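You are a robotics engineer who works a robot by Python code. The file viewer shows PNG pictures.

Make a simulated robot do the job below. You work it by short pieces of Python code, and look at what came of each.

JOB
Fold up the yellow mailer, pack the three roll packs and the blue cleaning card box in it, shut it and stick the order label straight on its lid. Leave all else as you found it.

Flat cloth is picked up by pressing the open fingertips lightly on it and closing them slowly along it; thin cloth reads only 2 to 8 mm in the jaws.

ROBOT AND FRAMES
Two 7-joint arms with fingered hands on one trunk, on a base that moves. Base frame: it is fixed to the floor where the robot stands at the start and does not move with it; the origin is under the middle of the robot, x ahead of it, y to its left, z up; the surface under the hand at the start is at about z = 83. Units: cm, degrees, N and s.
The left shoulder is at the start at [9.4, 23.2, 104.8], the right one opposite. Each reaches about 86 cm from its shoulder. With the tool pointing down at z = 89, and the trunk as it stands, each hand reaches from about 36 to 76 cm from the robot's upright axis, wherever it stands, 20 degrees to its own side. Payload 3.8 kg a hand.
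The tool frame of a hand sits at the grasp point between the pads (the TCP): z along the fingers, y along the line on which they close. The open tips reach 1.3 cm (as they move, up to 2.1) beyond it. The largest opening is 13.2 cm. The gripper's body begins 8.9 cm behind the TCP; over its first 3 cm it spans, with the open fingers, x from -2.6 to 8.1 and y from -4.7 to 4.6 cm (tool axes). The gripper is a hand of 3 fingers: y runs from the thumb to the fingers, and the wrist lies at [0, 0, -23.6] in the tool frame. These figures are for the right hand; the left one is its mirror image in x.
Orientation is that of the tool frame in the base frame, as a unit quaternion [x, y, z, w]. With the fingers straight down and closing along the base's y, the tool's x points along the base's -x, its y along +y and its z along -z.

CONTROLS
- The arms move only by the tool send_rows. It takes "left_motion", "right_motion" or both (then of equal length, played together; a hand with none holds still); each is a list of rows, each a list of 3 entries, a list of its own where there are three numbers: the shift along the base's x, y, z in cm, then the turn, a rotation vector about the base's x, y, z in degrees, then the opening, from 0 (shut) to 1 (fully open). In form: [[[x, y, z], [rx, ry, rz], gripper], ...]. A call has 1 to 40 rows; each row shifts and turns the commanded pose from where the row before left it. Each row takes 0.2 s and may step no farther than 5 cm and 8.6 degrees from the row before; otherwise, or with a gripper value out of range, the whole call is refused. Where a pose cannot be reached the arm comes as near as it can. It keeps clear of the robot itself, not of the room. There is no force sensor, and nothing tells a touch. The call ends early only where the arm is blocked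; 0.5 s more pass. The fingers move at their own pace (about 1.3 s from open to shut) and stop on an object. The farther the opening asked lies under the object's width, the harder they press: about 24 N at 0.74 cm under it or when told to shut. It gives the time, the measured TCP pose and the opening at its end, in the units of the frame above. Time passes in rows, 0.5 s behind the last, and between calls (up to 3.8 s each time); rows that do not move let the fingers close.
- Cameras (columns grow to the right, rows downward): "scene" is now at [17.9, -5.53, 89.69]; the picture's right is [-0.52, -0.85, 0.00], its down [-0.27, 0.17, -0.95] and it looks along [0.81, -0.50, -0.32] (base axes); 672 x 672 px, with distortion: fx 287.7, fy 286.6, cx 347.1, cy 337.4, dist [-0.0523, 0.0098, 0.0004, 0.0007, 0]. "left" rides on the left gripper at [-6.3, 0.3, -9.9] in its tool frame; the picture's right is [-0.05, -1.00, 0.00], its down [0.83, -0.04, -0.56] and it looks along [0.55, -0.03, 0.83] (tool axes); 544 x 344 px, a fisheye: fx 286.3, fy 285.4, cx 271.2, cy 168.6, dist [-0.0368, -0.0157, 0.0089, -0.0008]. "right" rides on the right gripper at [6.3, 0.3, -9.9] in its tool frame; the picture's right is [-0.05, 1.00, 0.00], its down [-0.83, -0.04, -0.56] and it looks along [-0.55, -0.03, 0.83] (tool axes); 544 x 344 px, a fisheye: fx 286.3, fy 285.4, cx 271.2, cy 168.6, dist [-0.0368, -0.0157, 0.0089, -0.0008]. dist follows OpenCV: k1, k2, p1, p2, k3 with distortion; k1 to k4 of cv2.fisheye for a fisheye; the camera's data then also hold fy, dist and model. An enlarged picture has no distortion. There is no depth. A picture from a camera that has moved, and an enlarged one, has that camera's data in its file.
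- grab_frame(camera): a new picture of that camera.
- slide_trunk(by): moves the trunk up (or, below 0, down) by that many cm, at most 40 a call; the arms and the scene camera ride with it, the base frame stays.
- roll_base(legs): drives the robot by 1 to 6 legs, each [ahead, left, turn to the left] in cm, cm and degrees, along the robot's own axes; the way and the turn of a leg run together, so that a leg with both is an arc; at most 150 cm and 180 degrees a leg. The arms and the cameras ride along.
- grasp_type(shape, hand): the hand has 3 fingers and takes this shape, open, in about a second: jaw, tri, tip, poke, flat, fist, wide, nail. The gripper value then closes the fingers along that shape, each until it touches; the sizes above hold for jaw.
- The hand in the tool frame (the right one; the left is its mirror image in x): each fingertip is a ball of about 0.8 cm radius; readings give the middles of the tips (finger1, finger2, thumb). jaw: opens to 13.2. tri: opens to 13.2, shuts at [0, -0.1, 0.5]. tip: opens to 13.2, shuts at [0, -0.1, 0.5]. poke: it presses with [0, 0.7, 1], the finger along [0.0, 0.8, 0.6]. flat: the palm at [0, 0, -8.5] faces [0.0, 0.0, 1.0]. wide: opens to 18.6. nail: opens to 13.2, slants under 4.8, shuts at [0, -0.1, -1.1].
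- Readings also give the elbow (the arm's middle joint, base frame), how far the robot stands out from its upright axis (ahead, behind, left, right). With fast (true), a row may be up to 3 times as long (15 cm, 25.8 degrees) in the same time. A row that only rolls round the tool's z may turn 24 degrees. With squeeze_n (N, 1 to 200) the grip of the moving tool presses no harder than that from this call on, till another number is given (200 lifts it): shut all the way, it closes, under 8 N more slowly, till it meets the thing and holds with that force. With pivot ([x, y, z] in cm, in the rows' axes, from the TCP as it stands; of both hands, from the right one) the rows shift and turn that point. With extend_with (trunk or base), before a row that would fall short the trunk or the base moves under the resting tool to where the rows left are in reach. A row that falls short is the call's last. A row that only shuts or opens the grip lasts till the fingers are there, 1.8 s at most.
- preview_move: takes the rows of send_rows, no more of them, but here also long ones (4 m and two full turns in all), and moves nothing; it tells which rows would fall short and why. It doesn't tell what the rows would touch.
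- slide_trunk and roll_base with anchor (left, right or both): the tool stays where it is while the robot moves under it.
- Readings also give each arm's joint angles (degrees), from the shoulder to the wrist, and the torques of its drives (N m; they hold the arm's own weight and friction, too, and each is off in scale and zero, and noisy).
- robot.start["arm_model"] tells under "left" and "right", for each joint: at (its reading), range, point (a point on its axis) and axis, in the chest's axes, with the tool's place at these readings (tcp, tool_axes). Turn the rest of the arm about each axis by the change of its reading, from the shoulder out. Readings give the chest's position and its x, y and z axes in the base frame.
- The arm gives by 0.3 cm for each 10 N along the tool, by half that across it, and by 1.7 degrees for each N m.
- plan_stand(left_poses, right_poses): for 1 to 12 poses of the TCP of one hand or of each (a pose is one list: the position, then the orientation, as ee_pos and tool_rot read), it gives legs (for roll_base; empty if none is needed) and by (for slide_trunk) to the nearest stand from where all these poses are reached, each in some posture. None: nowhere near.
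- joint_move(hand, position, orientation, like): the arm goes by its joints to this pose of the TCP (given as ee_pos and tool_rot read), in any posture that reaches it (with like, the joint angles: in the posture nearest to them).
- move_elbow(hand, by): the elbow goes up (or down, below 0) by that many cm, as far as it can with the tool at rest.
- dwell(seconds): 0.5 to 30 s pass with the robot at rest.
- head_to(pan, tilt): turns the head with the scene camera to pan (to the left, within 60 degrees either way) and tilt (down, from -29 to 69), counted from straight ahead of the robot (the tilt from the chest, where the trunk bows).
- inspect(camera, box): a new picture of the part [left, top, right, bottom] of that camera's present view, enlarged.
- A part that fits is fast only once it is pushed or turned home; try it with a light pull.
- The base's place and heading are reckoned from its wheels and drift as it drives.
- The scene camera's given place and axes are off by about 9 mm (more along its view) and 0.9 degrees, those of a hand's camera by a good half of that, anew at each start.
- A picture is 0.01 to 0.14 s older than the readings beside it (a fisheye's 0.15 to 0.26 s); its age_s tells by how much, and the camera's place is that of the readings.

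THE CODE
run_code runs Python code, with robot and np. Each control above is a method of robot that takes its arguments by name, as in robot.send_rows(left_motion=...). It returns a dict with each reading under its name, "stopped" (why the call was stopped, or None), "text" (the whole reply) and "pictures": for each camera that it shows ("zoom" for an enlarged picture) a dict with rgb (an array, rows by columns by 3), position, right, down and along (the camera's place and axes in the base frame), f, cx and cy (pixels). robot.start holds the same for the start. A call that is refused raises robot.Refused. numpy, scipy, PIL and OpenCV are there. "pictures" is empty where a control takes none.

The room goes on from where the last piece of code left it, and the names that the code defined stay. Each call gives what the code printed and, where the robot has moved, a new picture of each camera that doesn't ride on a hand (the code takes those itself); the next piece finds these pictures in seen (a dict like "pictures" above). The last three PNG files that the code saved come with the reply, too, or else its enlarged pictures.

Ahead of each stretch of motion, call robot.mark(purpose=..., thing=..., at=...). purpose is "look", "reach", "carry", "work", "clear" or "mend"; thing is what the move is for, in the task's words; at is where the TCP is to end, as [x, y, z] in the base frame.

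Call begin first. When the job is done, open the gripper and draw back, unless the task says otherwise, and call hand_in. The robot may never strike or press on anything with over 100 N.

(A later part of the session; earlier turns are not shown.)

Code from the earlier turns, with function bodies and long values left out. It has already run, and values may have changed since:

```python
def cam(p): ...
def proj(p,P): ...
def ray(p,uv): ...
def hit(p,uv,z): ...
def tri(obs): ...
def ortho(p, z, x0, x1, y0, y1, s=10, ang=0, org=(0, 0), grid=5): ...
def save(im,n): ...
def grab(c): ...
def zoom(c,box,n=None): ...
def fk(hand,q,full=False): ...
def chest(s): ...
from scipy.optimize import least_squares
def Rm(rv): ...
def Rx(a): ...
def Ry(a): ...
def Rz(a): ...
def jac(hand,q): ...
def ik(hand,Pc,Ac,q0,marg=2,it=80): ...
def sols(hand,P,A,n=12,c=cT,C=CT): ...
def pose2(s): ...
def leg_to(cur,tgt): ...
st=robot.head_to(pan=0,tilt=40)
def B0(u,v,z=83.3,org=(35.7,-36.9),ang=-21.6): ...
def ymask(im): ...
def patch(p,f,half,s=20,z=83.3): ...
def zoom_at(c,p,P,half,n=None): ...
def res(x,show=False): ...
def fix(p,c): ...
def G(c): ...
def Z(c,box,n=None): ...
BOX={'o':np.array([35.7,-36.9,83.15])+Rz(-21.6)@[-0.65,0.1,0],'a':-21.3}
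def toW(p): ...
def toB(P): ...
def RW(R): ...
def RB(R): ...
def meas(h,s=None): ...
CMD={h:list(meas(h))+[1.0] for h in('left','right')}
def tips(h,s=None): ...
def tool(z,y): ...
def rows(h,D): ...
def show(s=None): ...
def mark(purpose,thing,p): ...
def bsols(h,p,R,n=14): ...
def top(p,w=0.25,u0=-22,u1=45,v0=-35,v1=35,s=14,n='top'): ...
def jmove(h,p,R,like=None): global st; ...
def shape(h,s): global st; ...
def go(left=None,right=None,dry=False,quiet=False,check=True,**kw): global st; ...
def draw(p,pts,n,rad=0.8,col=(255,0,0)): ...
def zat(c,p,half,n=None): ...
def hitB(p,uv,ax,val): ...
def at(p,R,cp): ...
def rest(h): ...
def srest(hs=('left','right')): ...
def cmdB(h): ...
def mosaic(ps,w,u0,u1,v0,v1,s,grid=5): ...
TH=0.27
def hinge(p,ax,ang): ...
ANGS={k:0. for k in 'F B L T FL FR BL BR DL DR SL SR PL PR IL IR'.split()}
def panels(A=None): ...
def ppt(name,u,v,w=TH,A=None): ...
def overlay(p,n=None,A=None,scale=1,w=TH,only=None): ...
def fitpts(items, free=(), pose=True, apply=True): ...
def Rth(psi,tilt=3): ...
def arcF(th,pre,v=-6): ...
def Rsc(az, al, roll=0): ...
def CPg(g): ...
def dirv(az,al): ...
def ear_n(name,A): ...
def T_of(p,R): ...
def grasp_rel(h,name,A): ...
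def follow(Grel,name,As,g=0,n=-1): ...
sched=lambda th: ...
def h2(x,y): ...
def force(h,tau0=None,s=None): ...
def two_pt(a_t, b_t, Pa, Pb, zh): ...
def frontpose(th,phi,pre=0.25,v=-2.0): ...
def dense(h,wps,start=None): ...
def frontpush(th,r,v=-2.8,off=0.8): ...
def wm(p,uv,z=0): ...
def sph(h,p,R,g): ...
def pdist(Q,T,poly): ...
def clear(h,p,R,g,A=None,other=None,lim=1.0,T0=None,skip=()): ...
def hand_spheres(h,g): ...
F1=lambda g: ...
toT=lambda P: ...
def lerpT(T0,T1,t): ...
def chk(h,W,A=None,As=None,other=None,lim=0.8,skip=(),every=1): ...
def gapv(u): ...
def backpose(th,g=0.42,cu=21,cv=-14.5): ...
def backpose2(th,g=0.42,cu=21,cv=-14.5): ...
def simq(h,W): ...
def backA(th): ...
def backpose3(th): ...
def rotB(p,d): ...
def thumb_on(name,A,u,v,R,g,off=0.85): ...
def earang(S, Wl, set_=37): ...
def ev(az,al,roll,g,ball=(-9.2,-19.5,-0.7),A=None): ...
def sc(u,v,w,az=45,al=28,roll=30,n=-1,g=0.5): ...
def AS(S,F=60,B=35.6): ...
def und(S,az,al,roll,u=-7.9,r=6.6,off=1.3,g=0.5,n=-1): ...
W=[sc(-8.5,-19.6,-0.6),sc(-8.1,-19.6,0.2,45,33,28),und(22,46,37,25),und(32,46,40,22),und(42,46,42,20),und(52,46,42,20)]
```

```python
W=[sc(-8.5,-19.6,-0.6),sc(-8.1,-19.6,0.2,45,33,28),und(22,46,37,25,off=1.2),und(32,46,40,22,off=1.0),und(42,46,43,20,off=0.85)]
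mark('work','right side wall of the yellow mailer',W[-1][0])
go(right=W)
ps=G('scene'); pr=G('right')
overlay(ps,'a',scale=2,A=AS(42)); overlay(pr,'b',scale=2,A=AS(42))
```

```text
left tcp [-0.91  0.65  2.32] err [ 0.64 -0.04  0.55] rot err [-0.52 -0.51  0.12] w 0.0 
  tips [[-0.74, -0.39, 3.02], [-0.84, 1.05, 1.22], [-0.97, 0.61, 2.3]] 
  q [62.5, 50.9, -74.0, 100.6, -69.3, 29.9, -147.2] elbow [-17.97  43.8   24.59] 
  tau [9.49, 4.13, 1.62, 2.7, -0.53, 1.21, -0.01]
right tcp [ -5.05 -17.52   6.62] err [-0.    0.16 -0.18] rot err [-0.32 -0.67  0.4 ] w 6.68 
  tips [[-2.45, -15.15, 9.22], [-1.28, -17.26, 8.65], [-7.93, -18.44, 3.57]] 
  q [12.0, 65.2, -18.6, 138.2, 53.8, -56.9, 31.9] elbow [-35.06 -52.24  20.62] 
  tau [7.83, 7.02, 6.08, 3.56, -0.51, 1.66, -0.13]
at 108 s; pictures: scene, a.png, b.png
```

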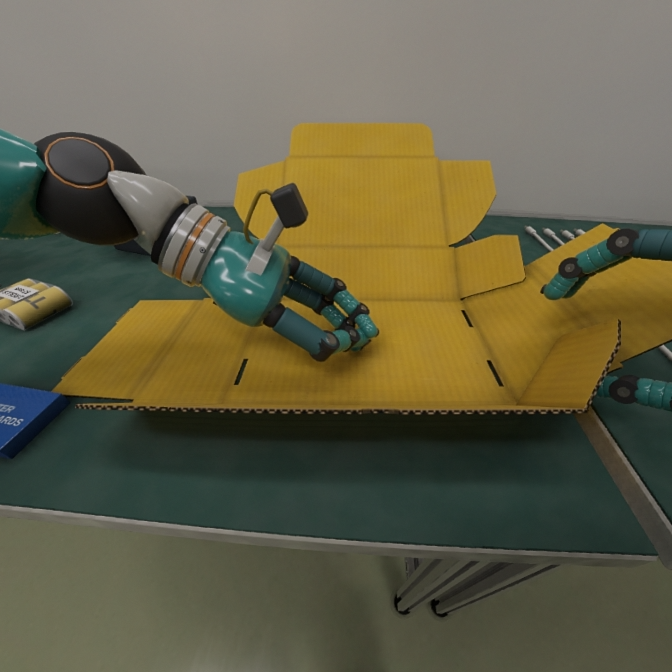

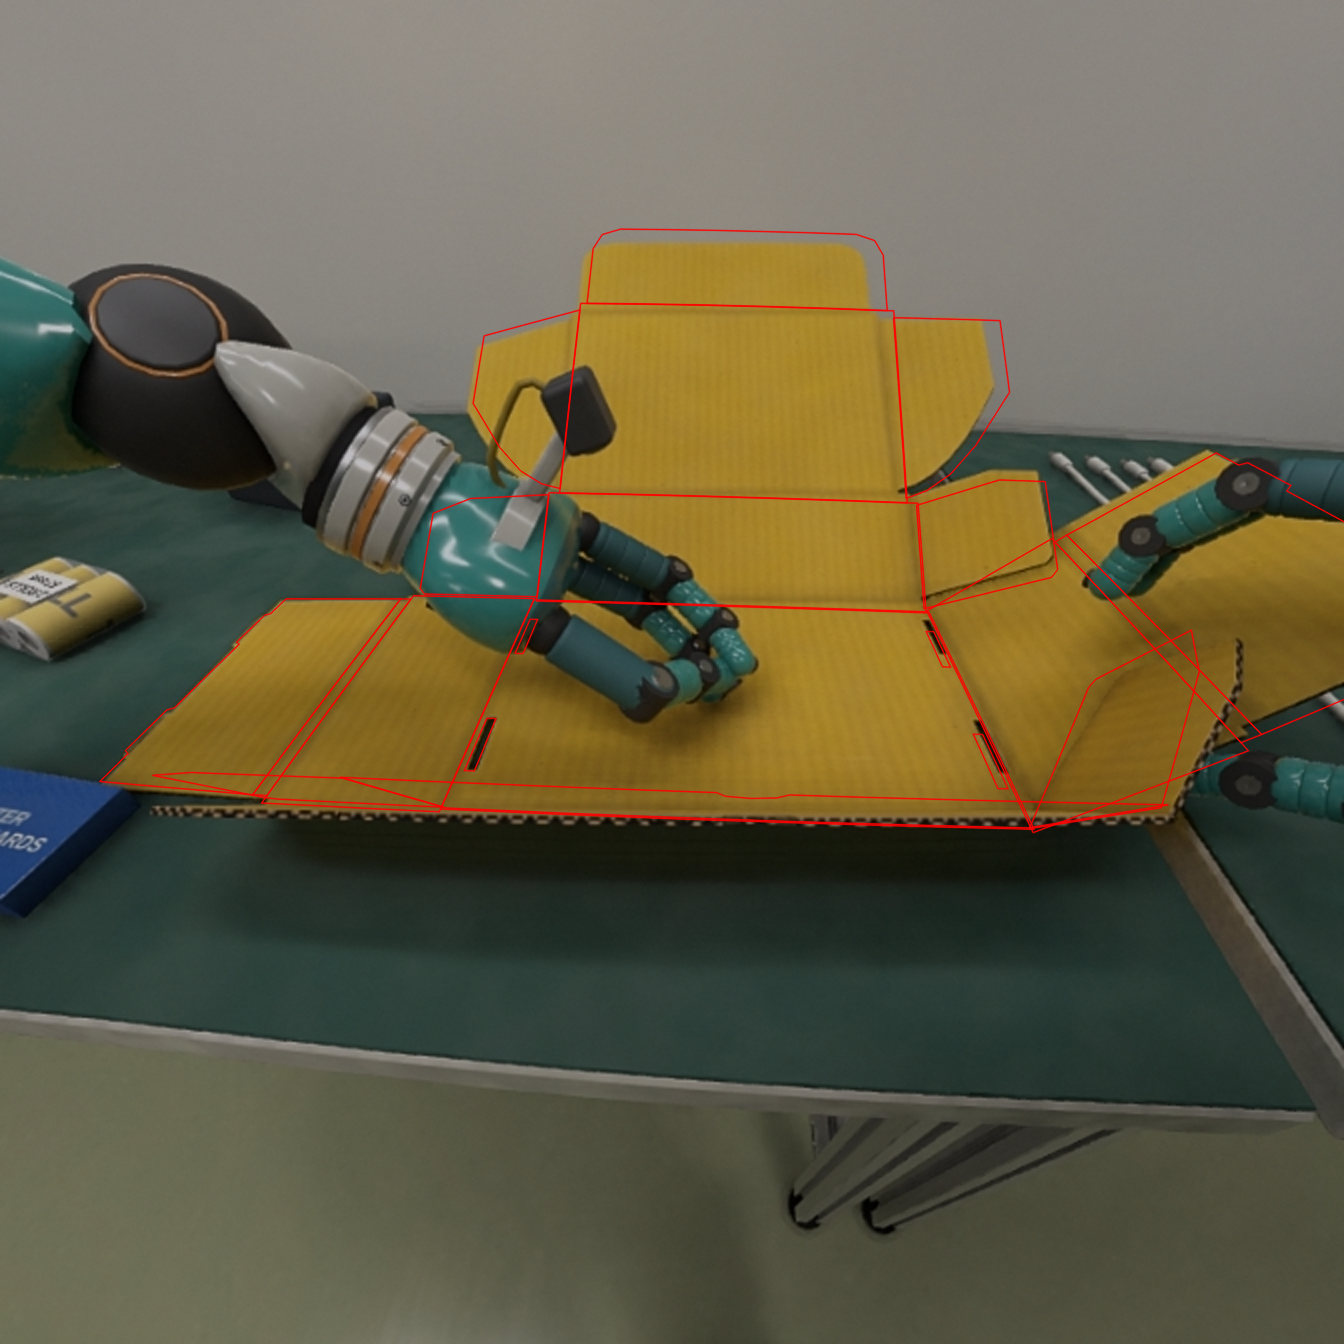

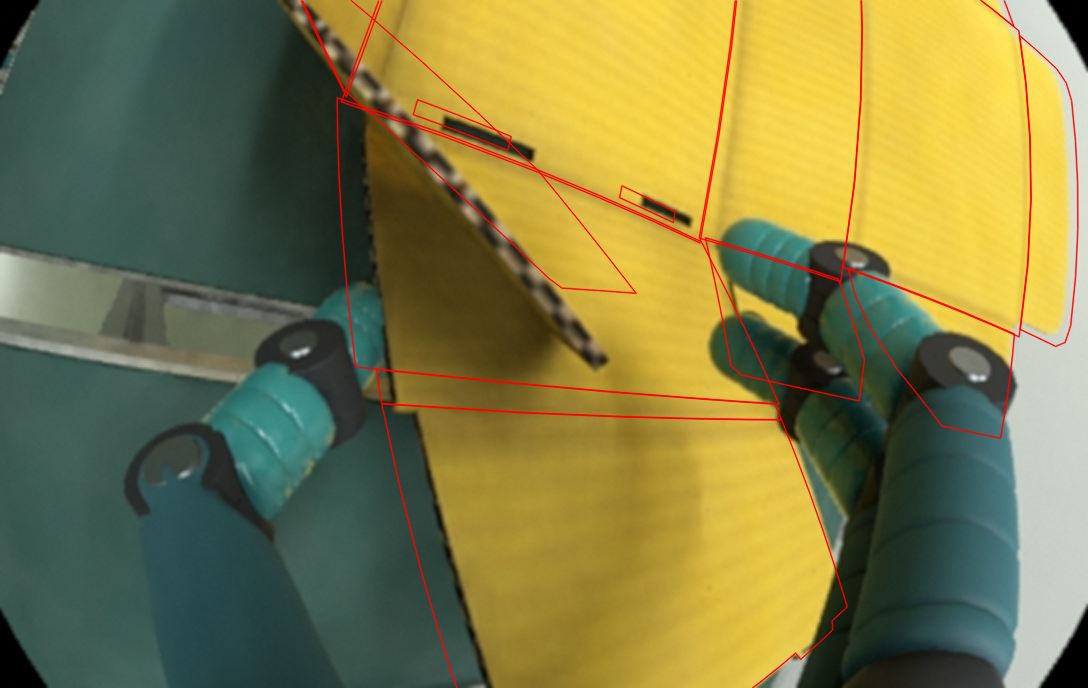

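```python
za=zat('scene',(0,-14,2),90,'a'); zb=zat('scene',(0,12.5,0),70,'b'); zc=zat('right',(-5,-17,4),130,'c')
```

```text
at 108 s; pictures: a.png, b.png, c.png
```

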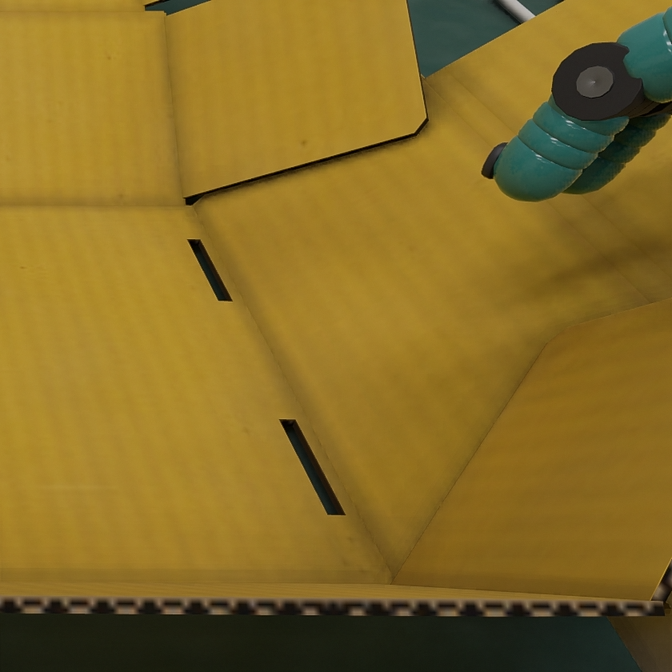

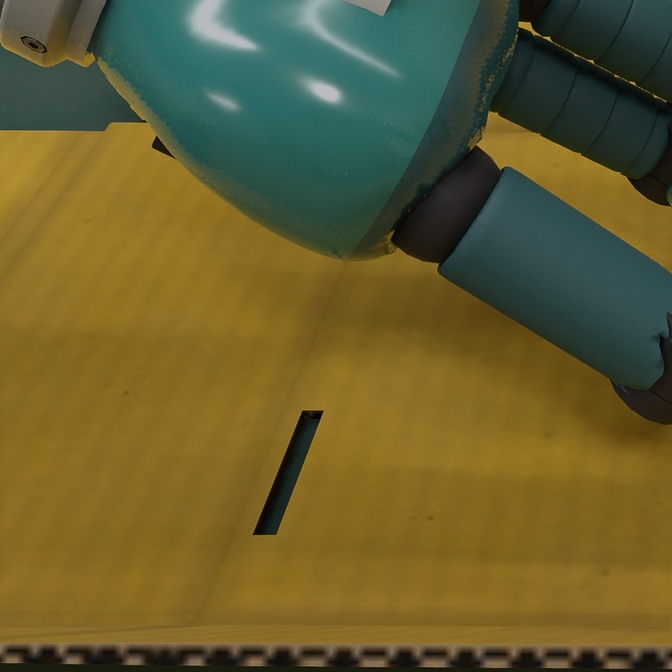

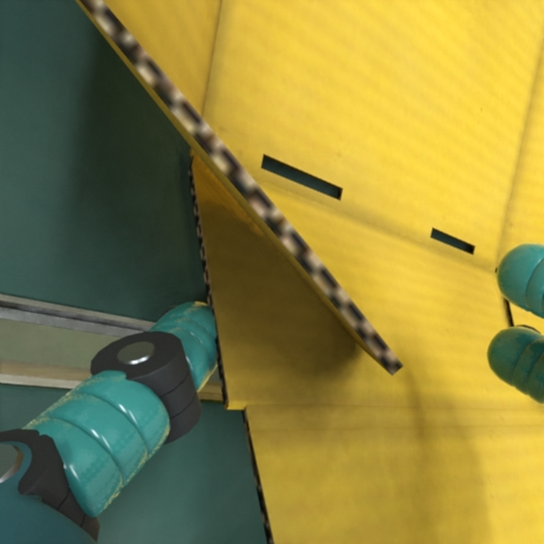

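```python
def fit6(items,free=(),apply=True,tilt=True):
    o0,a0=BOX['o'].copy(),BOX['a']; free=list(free)
    def f(x):
        A=dict(zip(free,x[6:])); Pn=panels(A); r=[]
        for it in items:
            p,uv,k,u,v=it[:5]; w=it[5] if len(it)>5 else TH
            q=(Pn[k][0]@[u,v,w,1])[:3]; P=o0+Rz(a0)@[x[0],x[1],x[3]]+Rz(a0+x[2])@Rx(x[4])@Ry(x[5])@q
            o,D=ray(p,uv); d=P-o; r+=list(d-D[0]*(d@D[0]))
        return np.r_[r,x[:3]*0.01,x[3:6]*(np.array([0.05,0.02,0.02]) if tilt else 100),(x[6:]-[ANGS[k] for k in free])*1e-4]
    s=least_squares(f,np.r_[np.zeros(6),[ANGS[k] for k in free]],loss='soft_l1',f_scale=0.2)
    print('d pose',s.x[:3],'lift,roll,pitch',s.x[3:6],{k:round(float(v),1) for k,v in zip(free,s.x[6:])},'\n res',np.linalg.norm(s.fun[:3*len(items)].reshape(-1,3),axis=1))
    if apply:
        BOX['o']=o0+Rz(a0)@[s.x[0],s.x[1],0]; BOX['a']=a0+s.x[2]; ANGS.update({k:float(v) for k,v in zip(free,s.x[6:])})
ANGS.update(SR=38,FR=50)
fit6([(za,(187,239),'base',6.2,-12.2),(za,(232,300),'base',2.7,-12.68),(za,(279,420),'base',-2.7,-12.2),(za,(345,514),'base',-6.2,-12.68),
      (zb,(302,411),'base',-2.7,12.68),(zb,(277,535),'base',-6.2,12.2),(zb,(324,411),'base',-2.7,12.2),
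      (zc,(264,154),'base',-6.2,-12.2),(zc,(341,200),'base',-2.7,-12.68),(zc,(433,228),'base',2.7,-12.2),(zc,(473,254),'base',6.2,-12.68),
      (zc,(229,408),'SR',-8.57,-21.25),(za,(421,77),'SR',8.57,-21.25),(zc,(397,370),'FR',-14.75,-20.8,0.135),(ps,h2(1238,640),'FR',-14.75,-20.8,0.135),
      (ps,h2(1172,822),'F',-16.5,-12.8,0.135),(za,(427,119),'BR',9.1,-20.8),(za,(166,15),'B',16.35,-12.8),(ps,h2(1037,470),'BR',14.75,-20.8)],free=['F','FR','SR','B','BR'])
print(toB(tips('right')))
```

```text
d pose [ 0.46 -0.1   1.75] lift,roll,pitch [ 0.13 -0.72 -0.21] {'F': 51.8, 'FR': 52.3, 'SR': 37.1, 'B': 34.8, 'BR': 44.0} 
 res [0.08 0.05 0.13 0.1  0.13 0.13 0.12 0.08 0.08 0.19 0.1  0.13 0.08 0.12 0.05 0.13 0.01 0.08 0.07]
[[ -3.38 -14.95   9.22]
 [ -2.26 -17.09   8.65]
 [ -8.95 -18.08   3.57]]
at 108 s; pictures: none, as the robot has not moved
```

```python
def AS(S,F=50,B=34.8): return dict(SR=S,F=F,B=B,FR=earang(S,F,19.5),BR=earang(S,B,39))
W=[und(42,43,44,18,u=-8.4,r=6.3,off=0.85),und(50,40,45,15,u=-8.2,r=6.3,off=0.85),und(58,38,45,12,u=-8.2,r=6.3,off=0.85)]
chk('right',W,As=[AS(s) for s in(42,50,58)],lim=1.2)
print([ (q.round().tolist(),round(e,2)) for q,_,e in simq('right',W)])
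```

```text
right 0 [ -5.6 -17.5   6.7] {'SR': ('thtip', 0.0), 'PR': ('thd', 1.02)}
right 1 [ -5.5 -17.    7.5] {'SR': ('thtip', -0.0), 'PR': ('thd', 1.01)}
right 2 [ -5.6 -16.2   8.1] {'SR': ('thtip', -0.0), 'PR': ('thd', 1.1)}
[([11.0, 65.0, -18.0, 138.0, 53.0, -56.0, 31.0], np.float64(0.01)), ([12.0, 64.0, -18.0, 140.0, 49.0, -58.0, 34.0], np.float64(0.0)), ([14.0, 63.0, -20.0, 142.0, 46.0, -62.0, 36.0], np.float64(0.0))]
at 108 s; pictures: none, as the robot has not moved
```

```python
mark('work','right side wall of the yellow mailer',W[-1][0])
go(right=W)
ps=G('scene'); pr=G('right')
overlay(ps,'a',scale=2,A=AS(56)); overlay(pr,'b',scale=2,A=AS(56))
```

```text
left tcp [-1.37  0.83  2.19] err [ 0.62 -0.03  0.42] rot err [-0.42 -0.51  0.24] w 0.0 
  tips [[-1.24, -0.22, 2.89], [-1.29, 1.23, 1.09], [-1.44, 0.79, 2.17]] 
  q [62.5, 50.9, -74.1, 100.6, -69.3, 29.9, -147.2] elbow [-17.24  44.38  24.76] 
  tau [10.31, 4.71, 2.64, 3.19, -0.31, 0.86, -0.05]
right tcp [ -5.48 -16.11   8.03] err [ 0.12  0.14 -0.11] rot err [-0.09 -0.27  0.43] w 6.51 
  tips [[-3.01, -13.72, 10.74], [-1.88, -15.89, 10.36], [-8.07, -16.98, 4.8]] 
  q [14.1, 62.4, -20.1, 141.6, 45.4, -61.2, 35.1] elbow [-35.96 -50.11  19.29] 
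  tau [7.38, 6.54, 5.66, 4.48, -0.47, 1.44, -0.01]
at 109 s; pictures: scene, a.png, b.png
```

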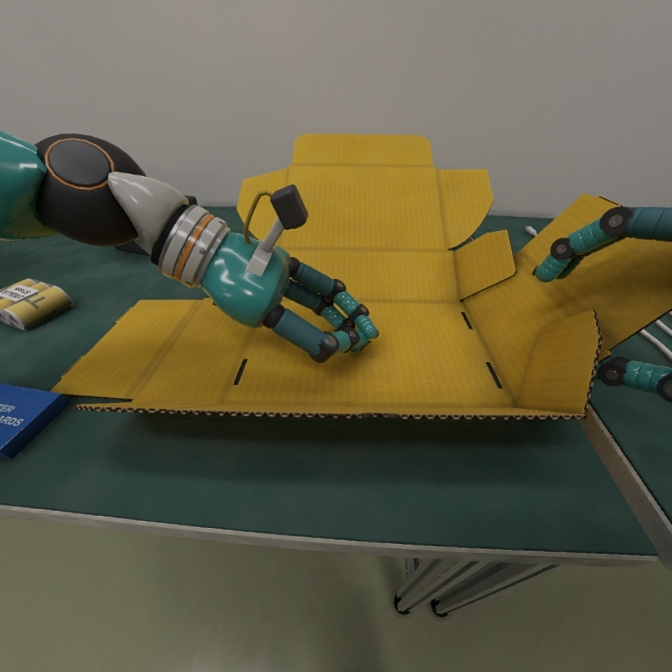

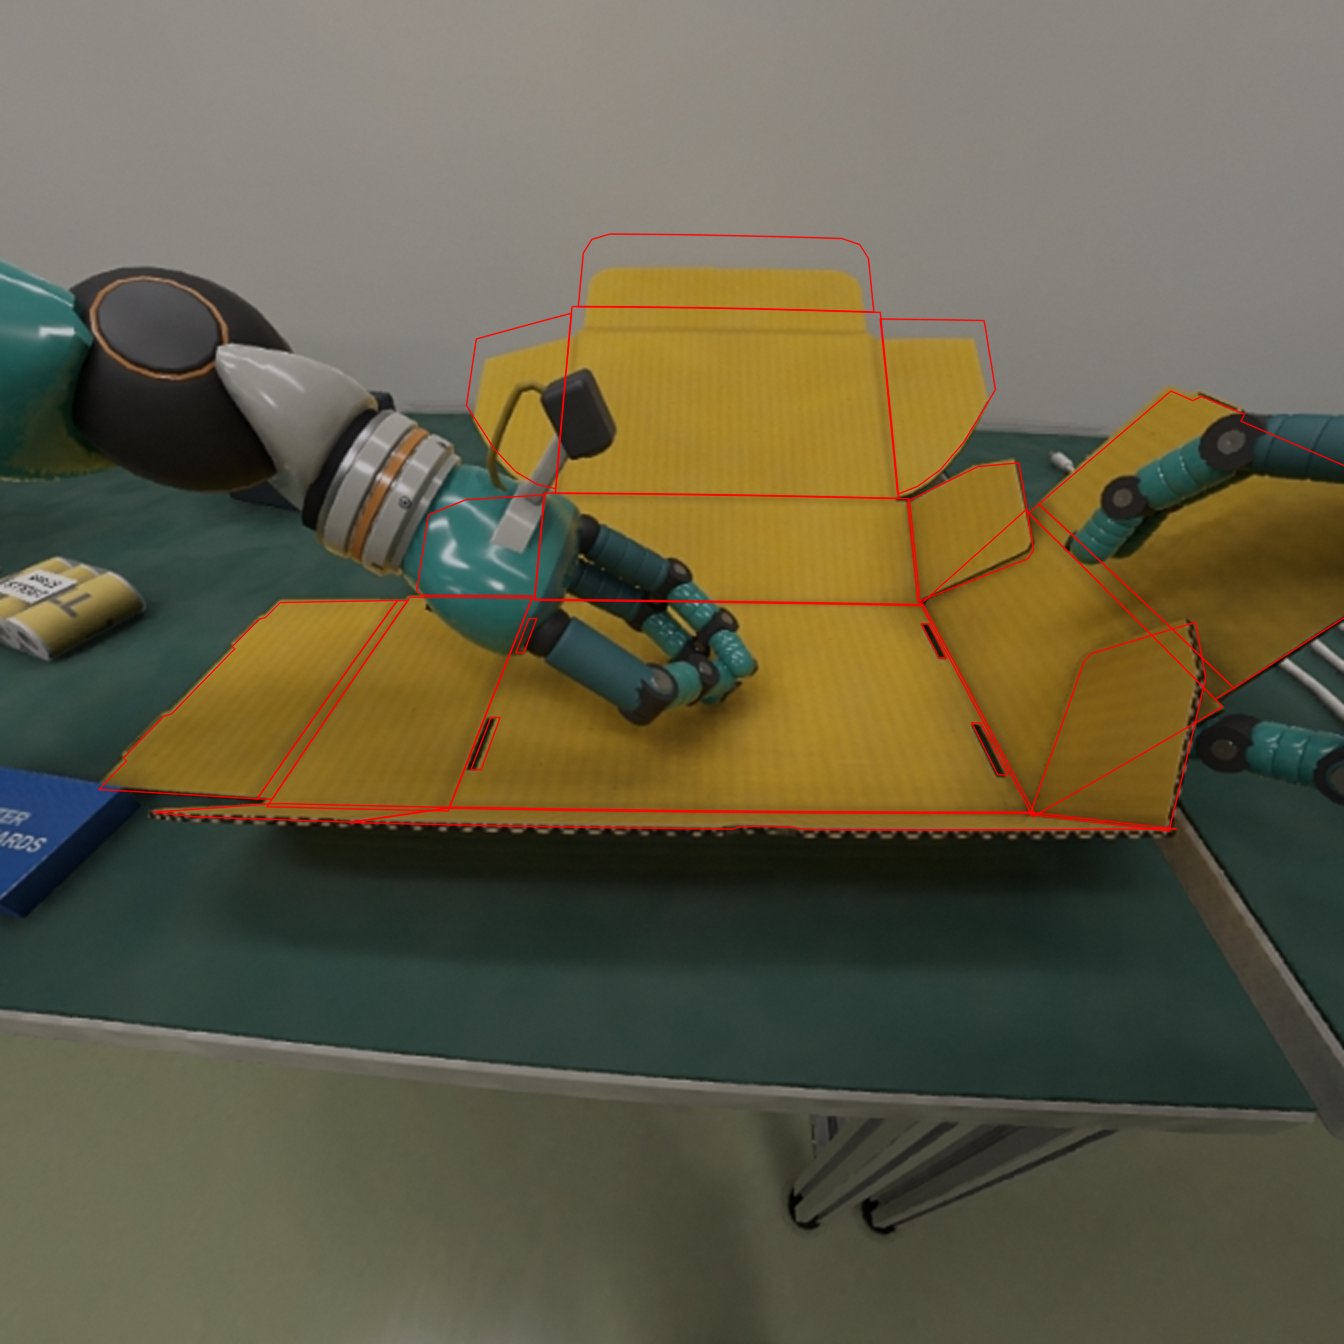

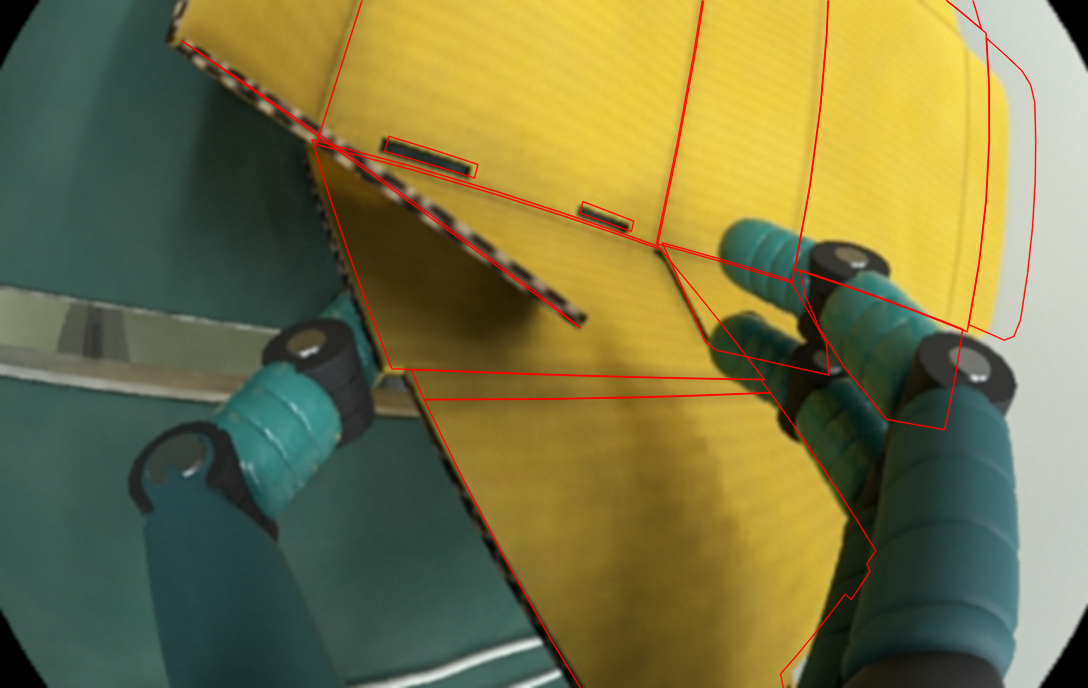

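```python
a0=G('scene')['rgb'].astype(int); t0=np.array(st['right_joint torques'])
T_=[]
for k in range(3):
    st=robot.dwell(seconds=4); T_.append(st['right_joint torques']); 
    a1=G('scene')['rgb'].astype(int)
    col=a1[100:170,360]; yel=(col[:,0]-col[:,2])>50
    print(st['t'],st['right_joint torques'],'lid top row',100+int(np.argmax(yel)))
col=a0[100:170,360]; print('before',100+int(np.argmax((col[:,0]-col[:,2])>50)),t0)
pr=G('right'); overlay(pr,'b',scale=2,A=AS(56))
```

```text
113.1 [6.7, 6.71, 6.12, 3.92, -0.36, 1.47, -0.05] lid top row 134
117.1 [6.16, 6.81, 5.66, 4.1, -0.35, 1.37, -0.1] lid top row 134
121.1 [6.6, 7.14, 5.22, 3.65, -0.28, 1.38, -0.05] lid top row 134
before 134 [ 7.38  6.54  5.66  4.48 -0.47  1.44 -0.01]
at 121 s; pictures: scene, b.png
```

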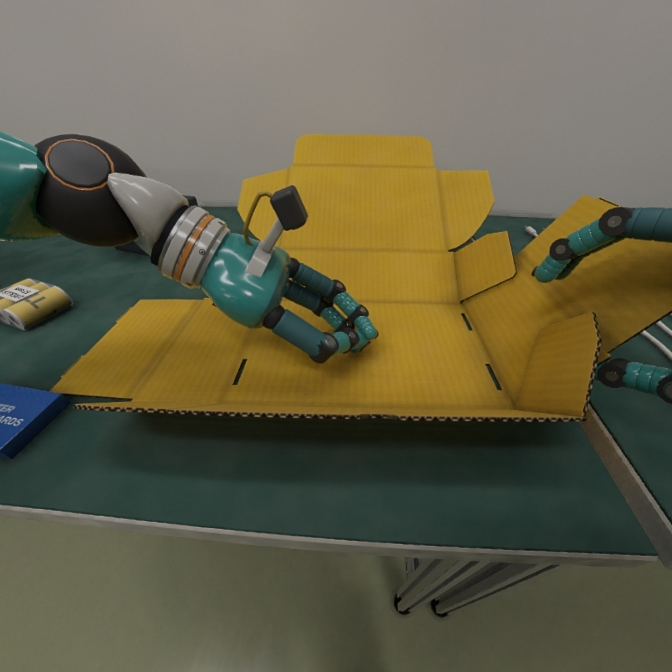

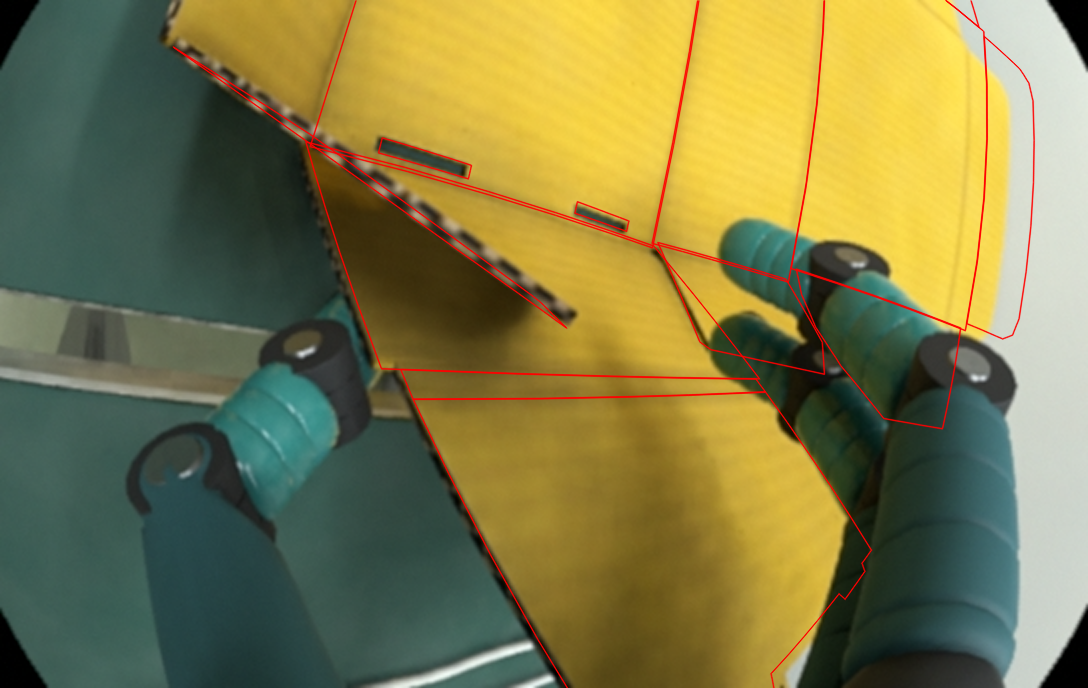

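```python
ANGS.update(SR=56,FR=73,BR=62,F=48)
ps=G('scene'); za=zat('scene',(0,-14,2),90,'a'); zb=zat('scene',(0,12.5,0),70,'b'); overlay(ps,'c',scale=2)
c_,C_=chest(st)
for h in('left','right'): print(h,'shoulder',toB(c_+C_@np.array(robot.start['arm_model'][h]['joints'][0]['point'])) if 'joints' in robot.start['arm_model'][h] else list(robot.start['arm_model'][h].keys()))
```

```text
left shoulder ['at', 'range', 'point', 'axis', 'slides', 'tcp', 'tool_axes']
right shoulder ['at', 'range', 'point', 'axis', 'slides', 'tcp', 'tool_axes']
at 121 s; pictures: a.png, b.png, c.png
```

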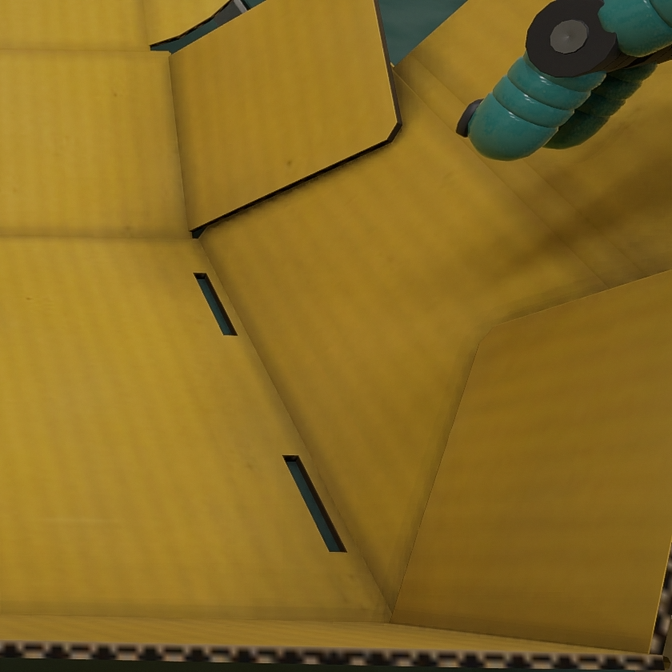

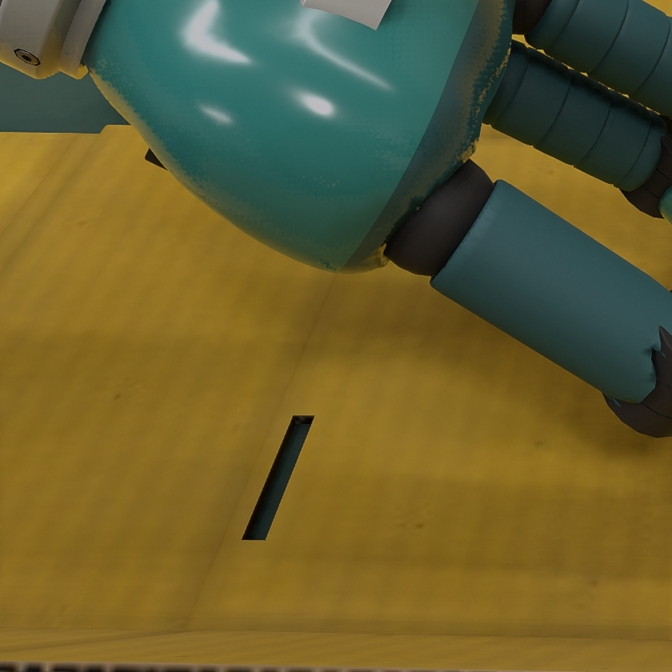

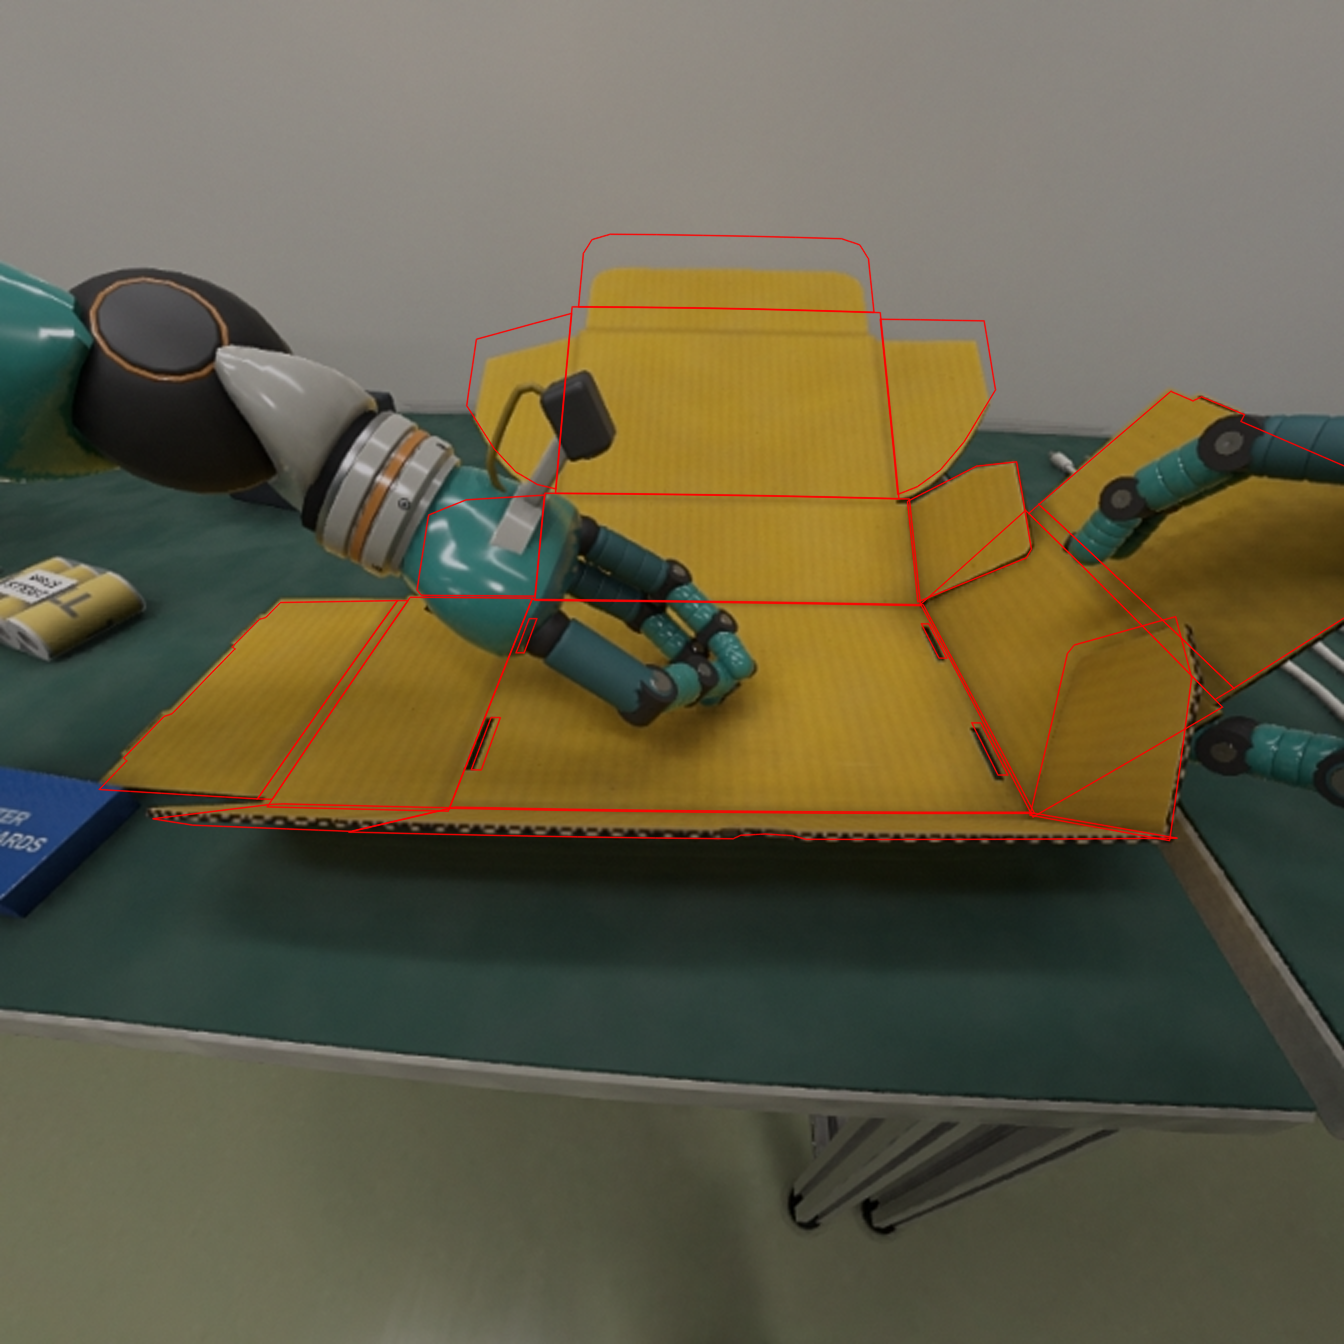

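```python
fit6([(za,(193,273),'base',6.2,-12.2),(za,(237,335),'base',2.7,-12.68),(za,(282,456),'base',-2.7,-12.2),(za,(347,551),'base',-6.2,-12.68),
      (zb,(293,416),'base',-2.7,12.68),(zb,(265,539),'base',-6.2,12.2),(zb,(314,416),'base',-2.7,12.2),
      (za,(391,65),'SR',8.57,-21.25),(ps,h2(1189,624),'FR',-14.75,-20.8,0.135),
      (ps,h2(1171,838),'F',-16.5,-12.8,0.135),(za,(398,123),'BR',9.1,-20.8),(za,(170,54),'B',16.35,-12.8),(ps,h2(1016,462),'BR',14.75,-20.8),(ps,h2(866,333),'L',33.05,-11.55),(ps,h2(976,341),'DR',29.9,-19.2),(ps,h2(483,361),'DL',29.9,19.2),(ps,h2(840,270),'T',40.7,-9.5)],free=['F','FR','SR','B','BR','L','DR','T'],tilt=False)
am=robot.start['arm_model']
for h in('left','right'): print(h,'shoulder',toB(c_+C_@np.array(am[h]['point'][1])),am[h]['range'])
print(toB(tips('right')))
```

```text
d pose [-0.25  0.18 -0.62] lift,roll,pitch [ 0. -0. -0.] {'F': 51.2, 'FR': 67.4, 'SR': 55.5, 'B': 31.1, 'BR': 60.8, 'L': -0.8, 'DR': 19.7, 'T': 0.8} 
 res [0.04 0.02 0.05 0.01 0.01 0.05 0.01 0.02 0.03 0.06 0.06 0.06 0.07 0.26 0.06 0.32 0.28]
left shoulder [-41.79  24.25  38.02] [[-66.0, 170.0], [-23.0, 147.0], [-147.0, 147.0], [2.0, 144.0], [-164.0, 164.0], [-115.0, 115.0], [-172.0, 172.0]]
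right shoulder [-41.42 -23.13  34.68] [[-66.0, 170.0], [-23.0, 147.0], [-147.0, 147.0], [2.0, 144.0], [-164.0, 164.0], [-115.0, 115.0], [-172.0, 172.0]]
[[ -2.73 -13.83  10.72]
 [ -1.57 -15.98  10.33]
 [ -7.78 -17.14   4.79]]
at 121 s; pictures: none, as the robot has not moved
```

```python
AREST=dict(SR=22,F=55,FR=42,B=33,BR=44)
def ASd(S): 
    F=51+(56-S)*0.12; B=31+(56-S)*0.06
    return dict(SR=S,F=F,B=B,FR=earang(S,F,40),BR=earang(S,B,43))
WR1=[und(45,42,44,17,u=-8.0,r=6.4,off=0.85),und(32,45,42,20,u=-8.2,r=6.5,off=0.85),und(21,46,41,21,u=-8.7,r=6.6,off=0.85),sc(-10.1,-20.2,1.7,47,42,22)]
chk('right',WR1,As=[ASd(s) for s in(45,32,22,22)])
RHR=tool(dirv(84,45),[1,0,0]); FLR=[-1.17,0.1,0.45]
hold=np.array([0.8,1.0,1.05])
WR2=[sc(-10.3,-21.5,5.2,52,45,27,-1),sc(-6.5,-21.3,8.5,62,46,45,-3,0.4),(np.array([0,-11,9.5]),tool(dirv(78,45),[1,0,0.1]),0.1,-4),(at(hold+[0,-1.5,3],RHR,FLR),RHR,0,-3),(at(hold+[0,0,0.4],RHR,FLR),RHR,0,-1),(at(hold+[0,0,-0.65],RHR,FLR),RHR,0,-2)]
sv=copy.deepcopy(CMD) if 'copy' in globals() else None
import copy
def chk2(h,W1,W2,**k):
    D=dense(h,W1); s=CMD[h]; CMD[h]=list(D[-1])
    try: chk(h,W2,**k)
    finally: CMD[h]=s
chk2('right',WR1,WR2,A=AREST,lim=1.2)
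for q,el,e in simq('right',WR1+WR2): print(q.round(),el.round(),round(e,2))
def wallfr(B):
    b=np.radians(B); return np.array([8.42,12.8,0.135]),np.array([np.cos(b),0,np.sin(b)]),np.array([-np.sin(b),0,np.cos(b)])
FM=lambda g:[0,0.8+6.6*g,0.5]
def Lear(beta,phi,D,g,B=33,r=5.2,off=0.95,n=-1,Bh=None):
    H,e,nn=wallfr(B); V=np.array([0,1.,0]); b,f=np.radians([beta,phi])
    _,_,nh=wallfr(B if Bh is None else Bh)
    R=tool(-nh*np.cos(f)-V*np.sin(f),V*np.cos(f)-nh*np.sin(f))
    c=H+r*e+D*(V*np.cos(b)+nn*np.sin(b))+off*(V*np.sin(b)-nn*np.cos(b))
    return (at(c,R,FM(g)),R,g,n)
p0,R0=cmdB('left')
WL=[(p0+[0,1,4],R0,0.05,-2),Lear(0,48,9.6,0.45,off=-4,n=-7),Lear(0,48,9.5,0.45,off=1.0,n=-3)]
chk('left',WL,A=AREST,lim=1.2)
for q,el,e in simq('left',WL): print(q.round(),el.round(),round(e,2))
```

```text
right 0 [ -5.2 -17.4   7. ] {'SR': ('thtip', -0.0), 'PR': ('thd', 0.71)}
right 1 [ -5.3 -18.2   5.7] {'SR': ('thd', -0.0), 'PR': ('thd', 0.64)}
right 2 [ -5.7 -18.6   4.5] {'table': ('thtip', 0.73), 'SR': ('thtip', 0.12)}
right 4 [ -2.7 -18.6  10.3] {'FR': ('thd', 0.83)}
right 11 [0.7 1.5 2.6] {'table': ('f2tip', 0.63), 'base': ('f2tip', 0.36)}
right 12 [0.7 1.5 2.1] {'table': ('f2tip', 0.11), 'base': ('f2tip', -0.16)}
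right 13 [0.7 1.5 1.5] {'table': ('f2tip', -0.42), 'base': ('f2tip', -0.69)}
[ 12.  64. -18. 139.  51. -58.  34.] [-36. -51.  20.] 0.01
[ 12.  66. -19. 136.  55. -56.  31.] [-36. -52.  21.] 0.0
[ 11.  66. -20. 135.  56. -55.  29.] [-37. -52.  21.] 0.0
[  6.  68. -17. 137.  57. -52.  28.] [-38. -53.  22.] 0.0
[  2.  76.  -9. 136.  73. -45.  22.] [-39. -54.  26.] 0.0
[  6.  77. -10. 133.  81. -46.  20.] [-38. -54.  26.] 0.0
[  9.  76. -10. 129.  87. -48.  19.] [-37. -54.  26.] 0.0
[ 13.  75. -11. 125.  93. -51.  18.] [-36. -54.  26.] 0.0
[ 21.  72. -18. 123.  92. -54.  26.] [-33. -53.  25.] 0.0
[ 28.  68. -23. 121.  91. -57.  33.] [-30. -51.  24.] 0.0
[ 34.  64. -26. 118.  90. -60.  40.] [-27. -50.  22.] 0.0
[ 38.  59. -30. 114.  91. -62.  45.] [-25. -48.  21.] 0.0
[ 42.  54. -34. 112.  87. -62.  49.] [-23. -45.  20.] 0.0
[ 44.  48. -38. 109.  83. -62.  52.] [-21. -43.  19.] 0.0
[ 47.  43. -41. 105.  80. -62.  55.] [-19. -40.  17.] 0.0
[ 46.  40. -44. 102.  77. -60.  54.] [-20. -38.  16.] 0.0
[ 46.  40. -44. 102.  77. -59.  53.] [-20. -38.  16.] 0.01
[ 45.  39. -44. 101.  77. -59.  53.] [-20. -38.  16.] 0.01
left 12 [10.7 20.2  6.2] {'BL': ('f2tip', 0.82)}
left 13 [11.6 20.1  4.8] {'table': ('f2tip', 0.67), 'BL': ('f2tip', 0.93)}
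[  64.   53.  -74.  104.  -69.   30. -144.] [-17.  45.  26.] 0.0
[  66.   55.  -74.  106.  -69.   31. -143.] [-18.  45.  27.] 0.0
[  64.   58.  -72.  105.  -65.   31. -140.] [-19.  47.  28.] 0.0
[  63.   60.  -71.  105.  -62.   30. -138.] [-20.  48.  28.] 0.0
[  61.   63.  -70.  104.  -58.   30. -134.] [-21.  49.  28.] 0.0
[  61.   65.  -69.  103.  -55.   29. -131.] [-21.  50.  29.] 0.0
[  60.   67.  -69.  102.  -52.   29. -127.] [-22.  50.  29.] 0.0
[  60.   69.  -69.  101.  -50.   29. -122.] [-23.  51.  30.] 0.0
[  61.   71.  -69.  100.  -47.   28. -118.] [-23.  51.  31.] 0.0
[  61.   72.  -70.   99.  -45.   28. -112.] [-24.  52.  32.] 0.01
[  63.   74.  -71.   97.  -43.   28. -107.] [-24.  52.  32.] 0.01
[  62.   71.  -71.   94.  -43.   29. -109.] [-23.  52.  31.] 0.0
[  61.   69.  -70.   90.  -43.   30. -111.] [-23.  51.  30.] 0.0
[  60.   66.  -69.   86.  -42.   31. -113.] [-22.  50.  29.] 0.0
at 121 s; pictures: none, as the robot has not moved
```

```python
mark('clear','right side wall of the yellow mailer',WR1[-1][0])
go(right=WR1)
ps=G('scene'); pr=G('right'); overlay(ps,'a',scale=2,A=AREST); overlay(pr,'b',scale=2,A=AREST)
```

```text
left tcp [-1.32  0.69  2.13] err [0.42 0.03 0.36] rot err [-0.33 -0.39  0.28] w 0.0 
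  tips [[-1.17, -0.36, 2.83], [-1.35, 1.15, 0.96], [-1.39, 0.65, 2.11]] 
  q [62.4, 50.9, -74.1, 100.5, -69.3, 30.0, -147.2] elbow [-17.47  44.02  24.76] 
  tau [10.94, 4.58, 2.83, 3.14, -0.39, 0.69, -0.01]
right tcp [ -7.15 -19.28   4.62] err [0.01 0.07 0.02] rot err [-0.18 -0.1   0.45] w 6.48 
  tips [[-4.43, -16.95, 7.13], [-3.29, -19.06, 6.5], [-10.1, -20.08, 1.69]] 
  q [6.2, 68.2, -17.4, 136.9, 57.1, -51.7, 27.7] elbow [-38.23 -52.81  21.68] 
  tau [4.79, 8.94, 4.74, 2.48, 0.04, 0.59, -0.2]
at 122 s; pictures: scene, a.png, b.png
```

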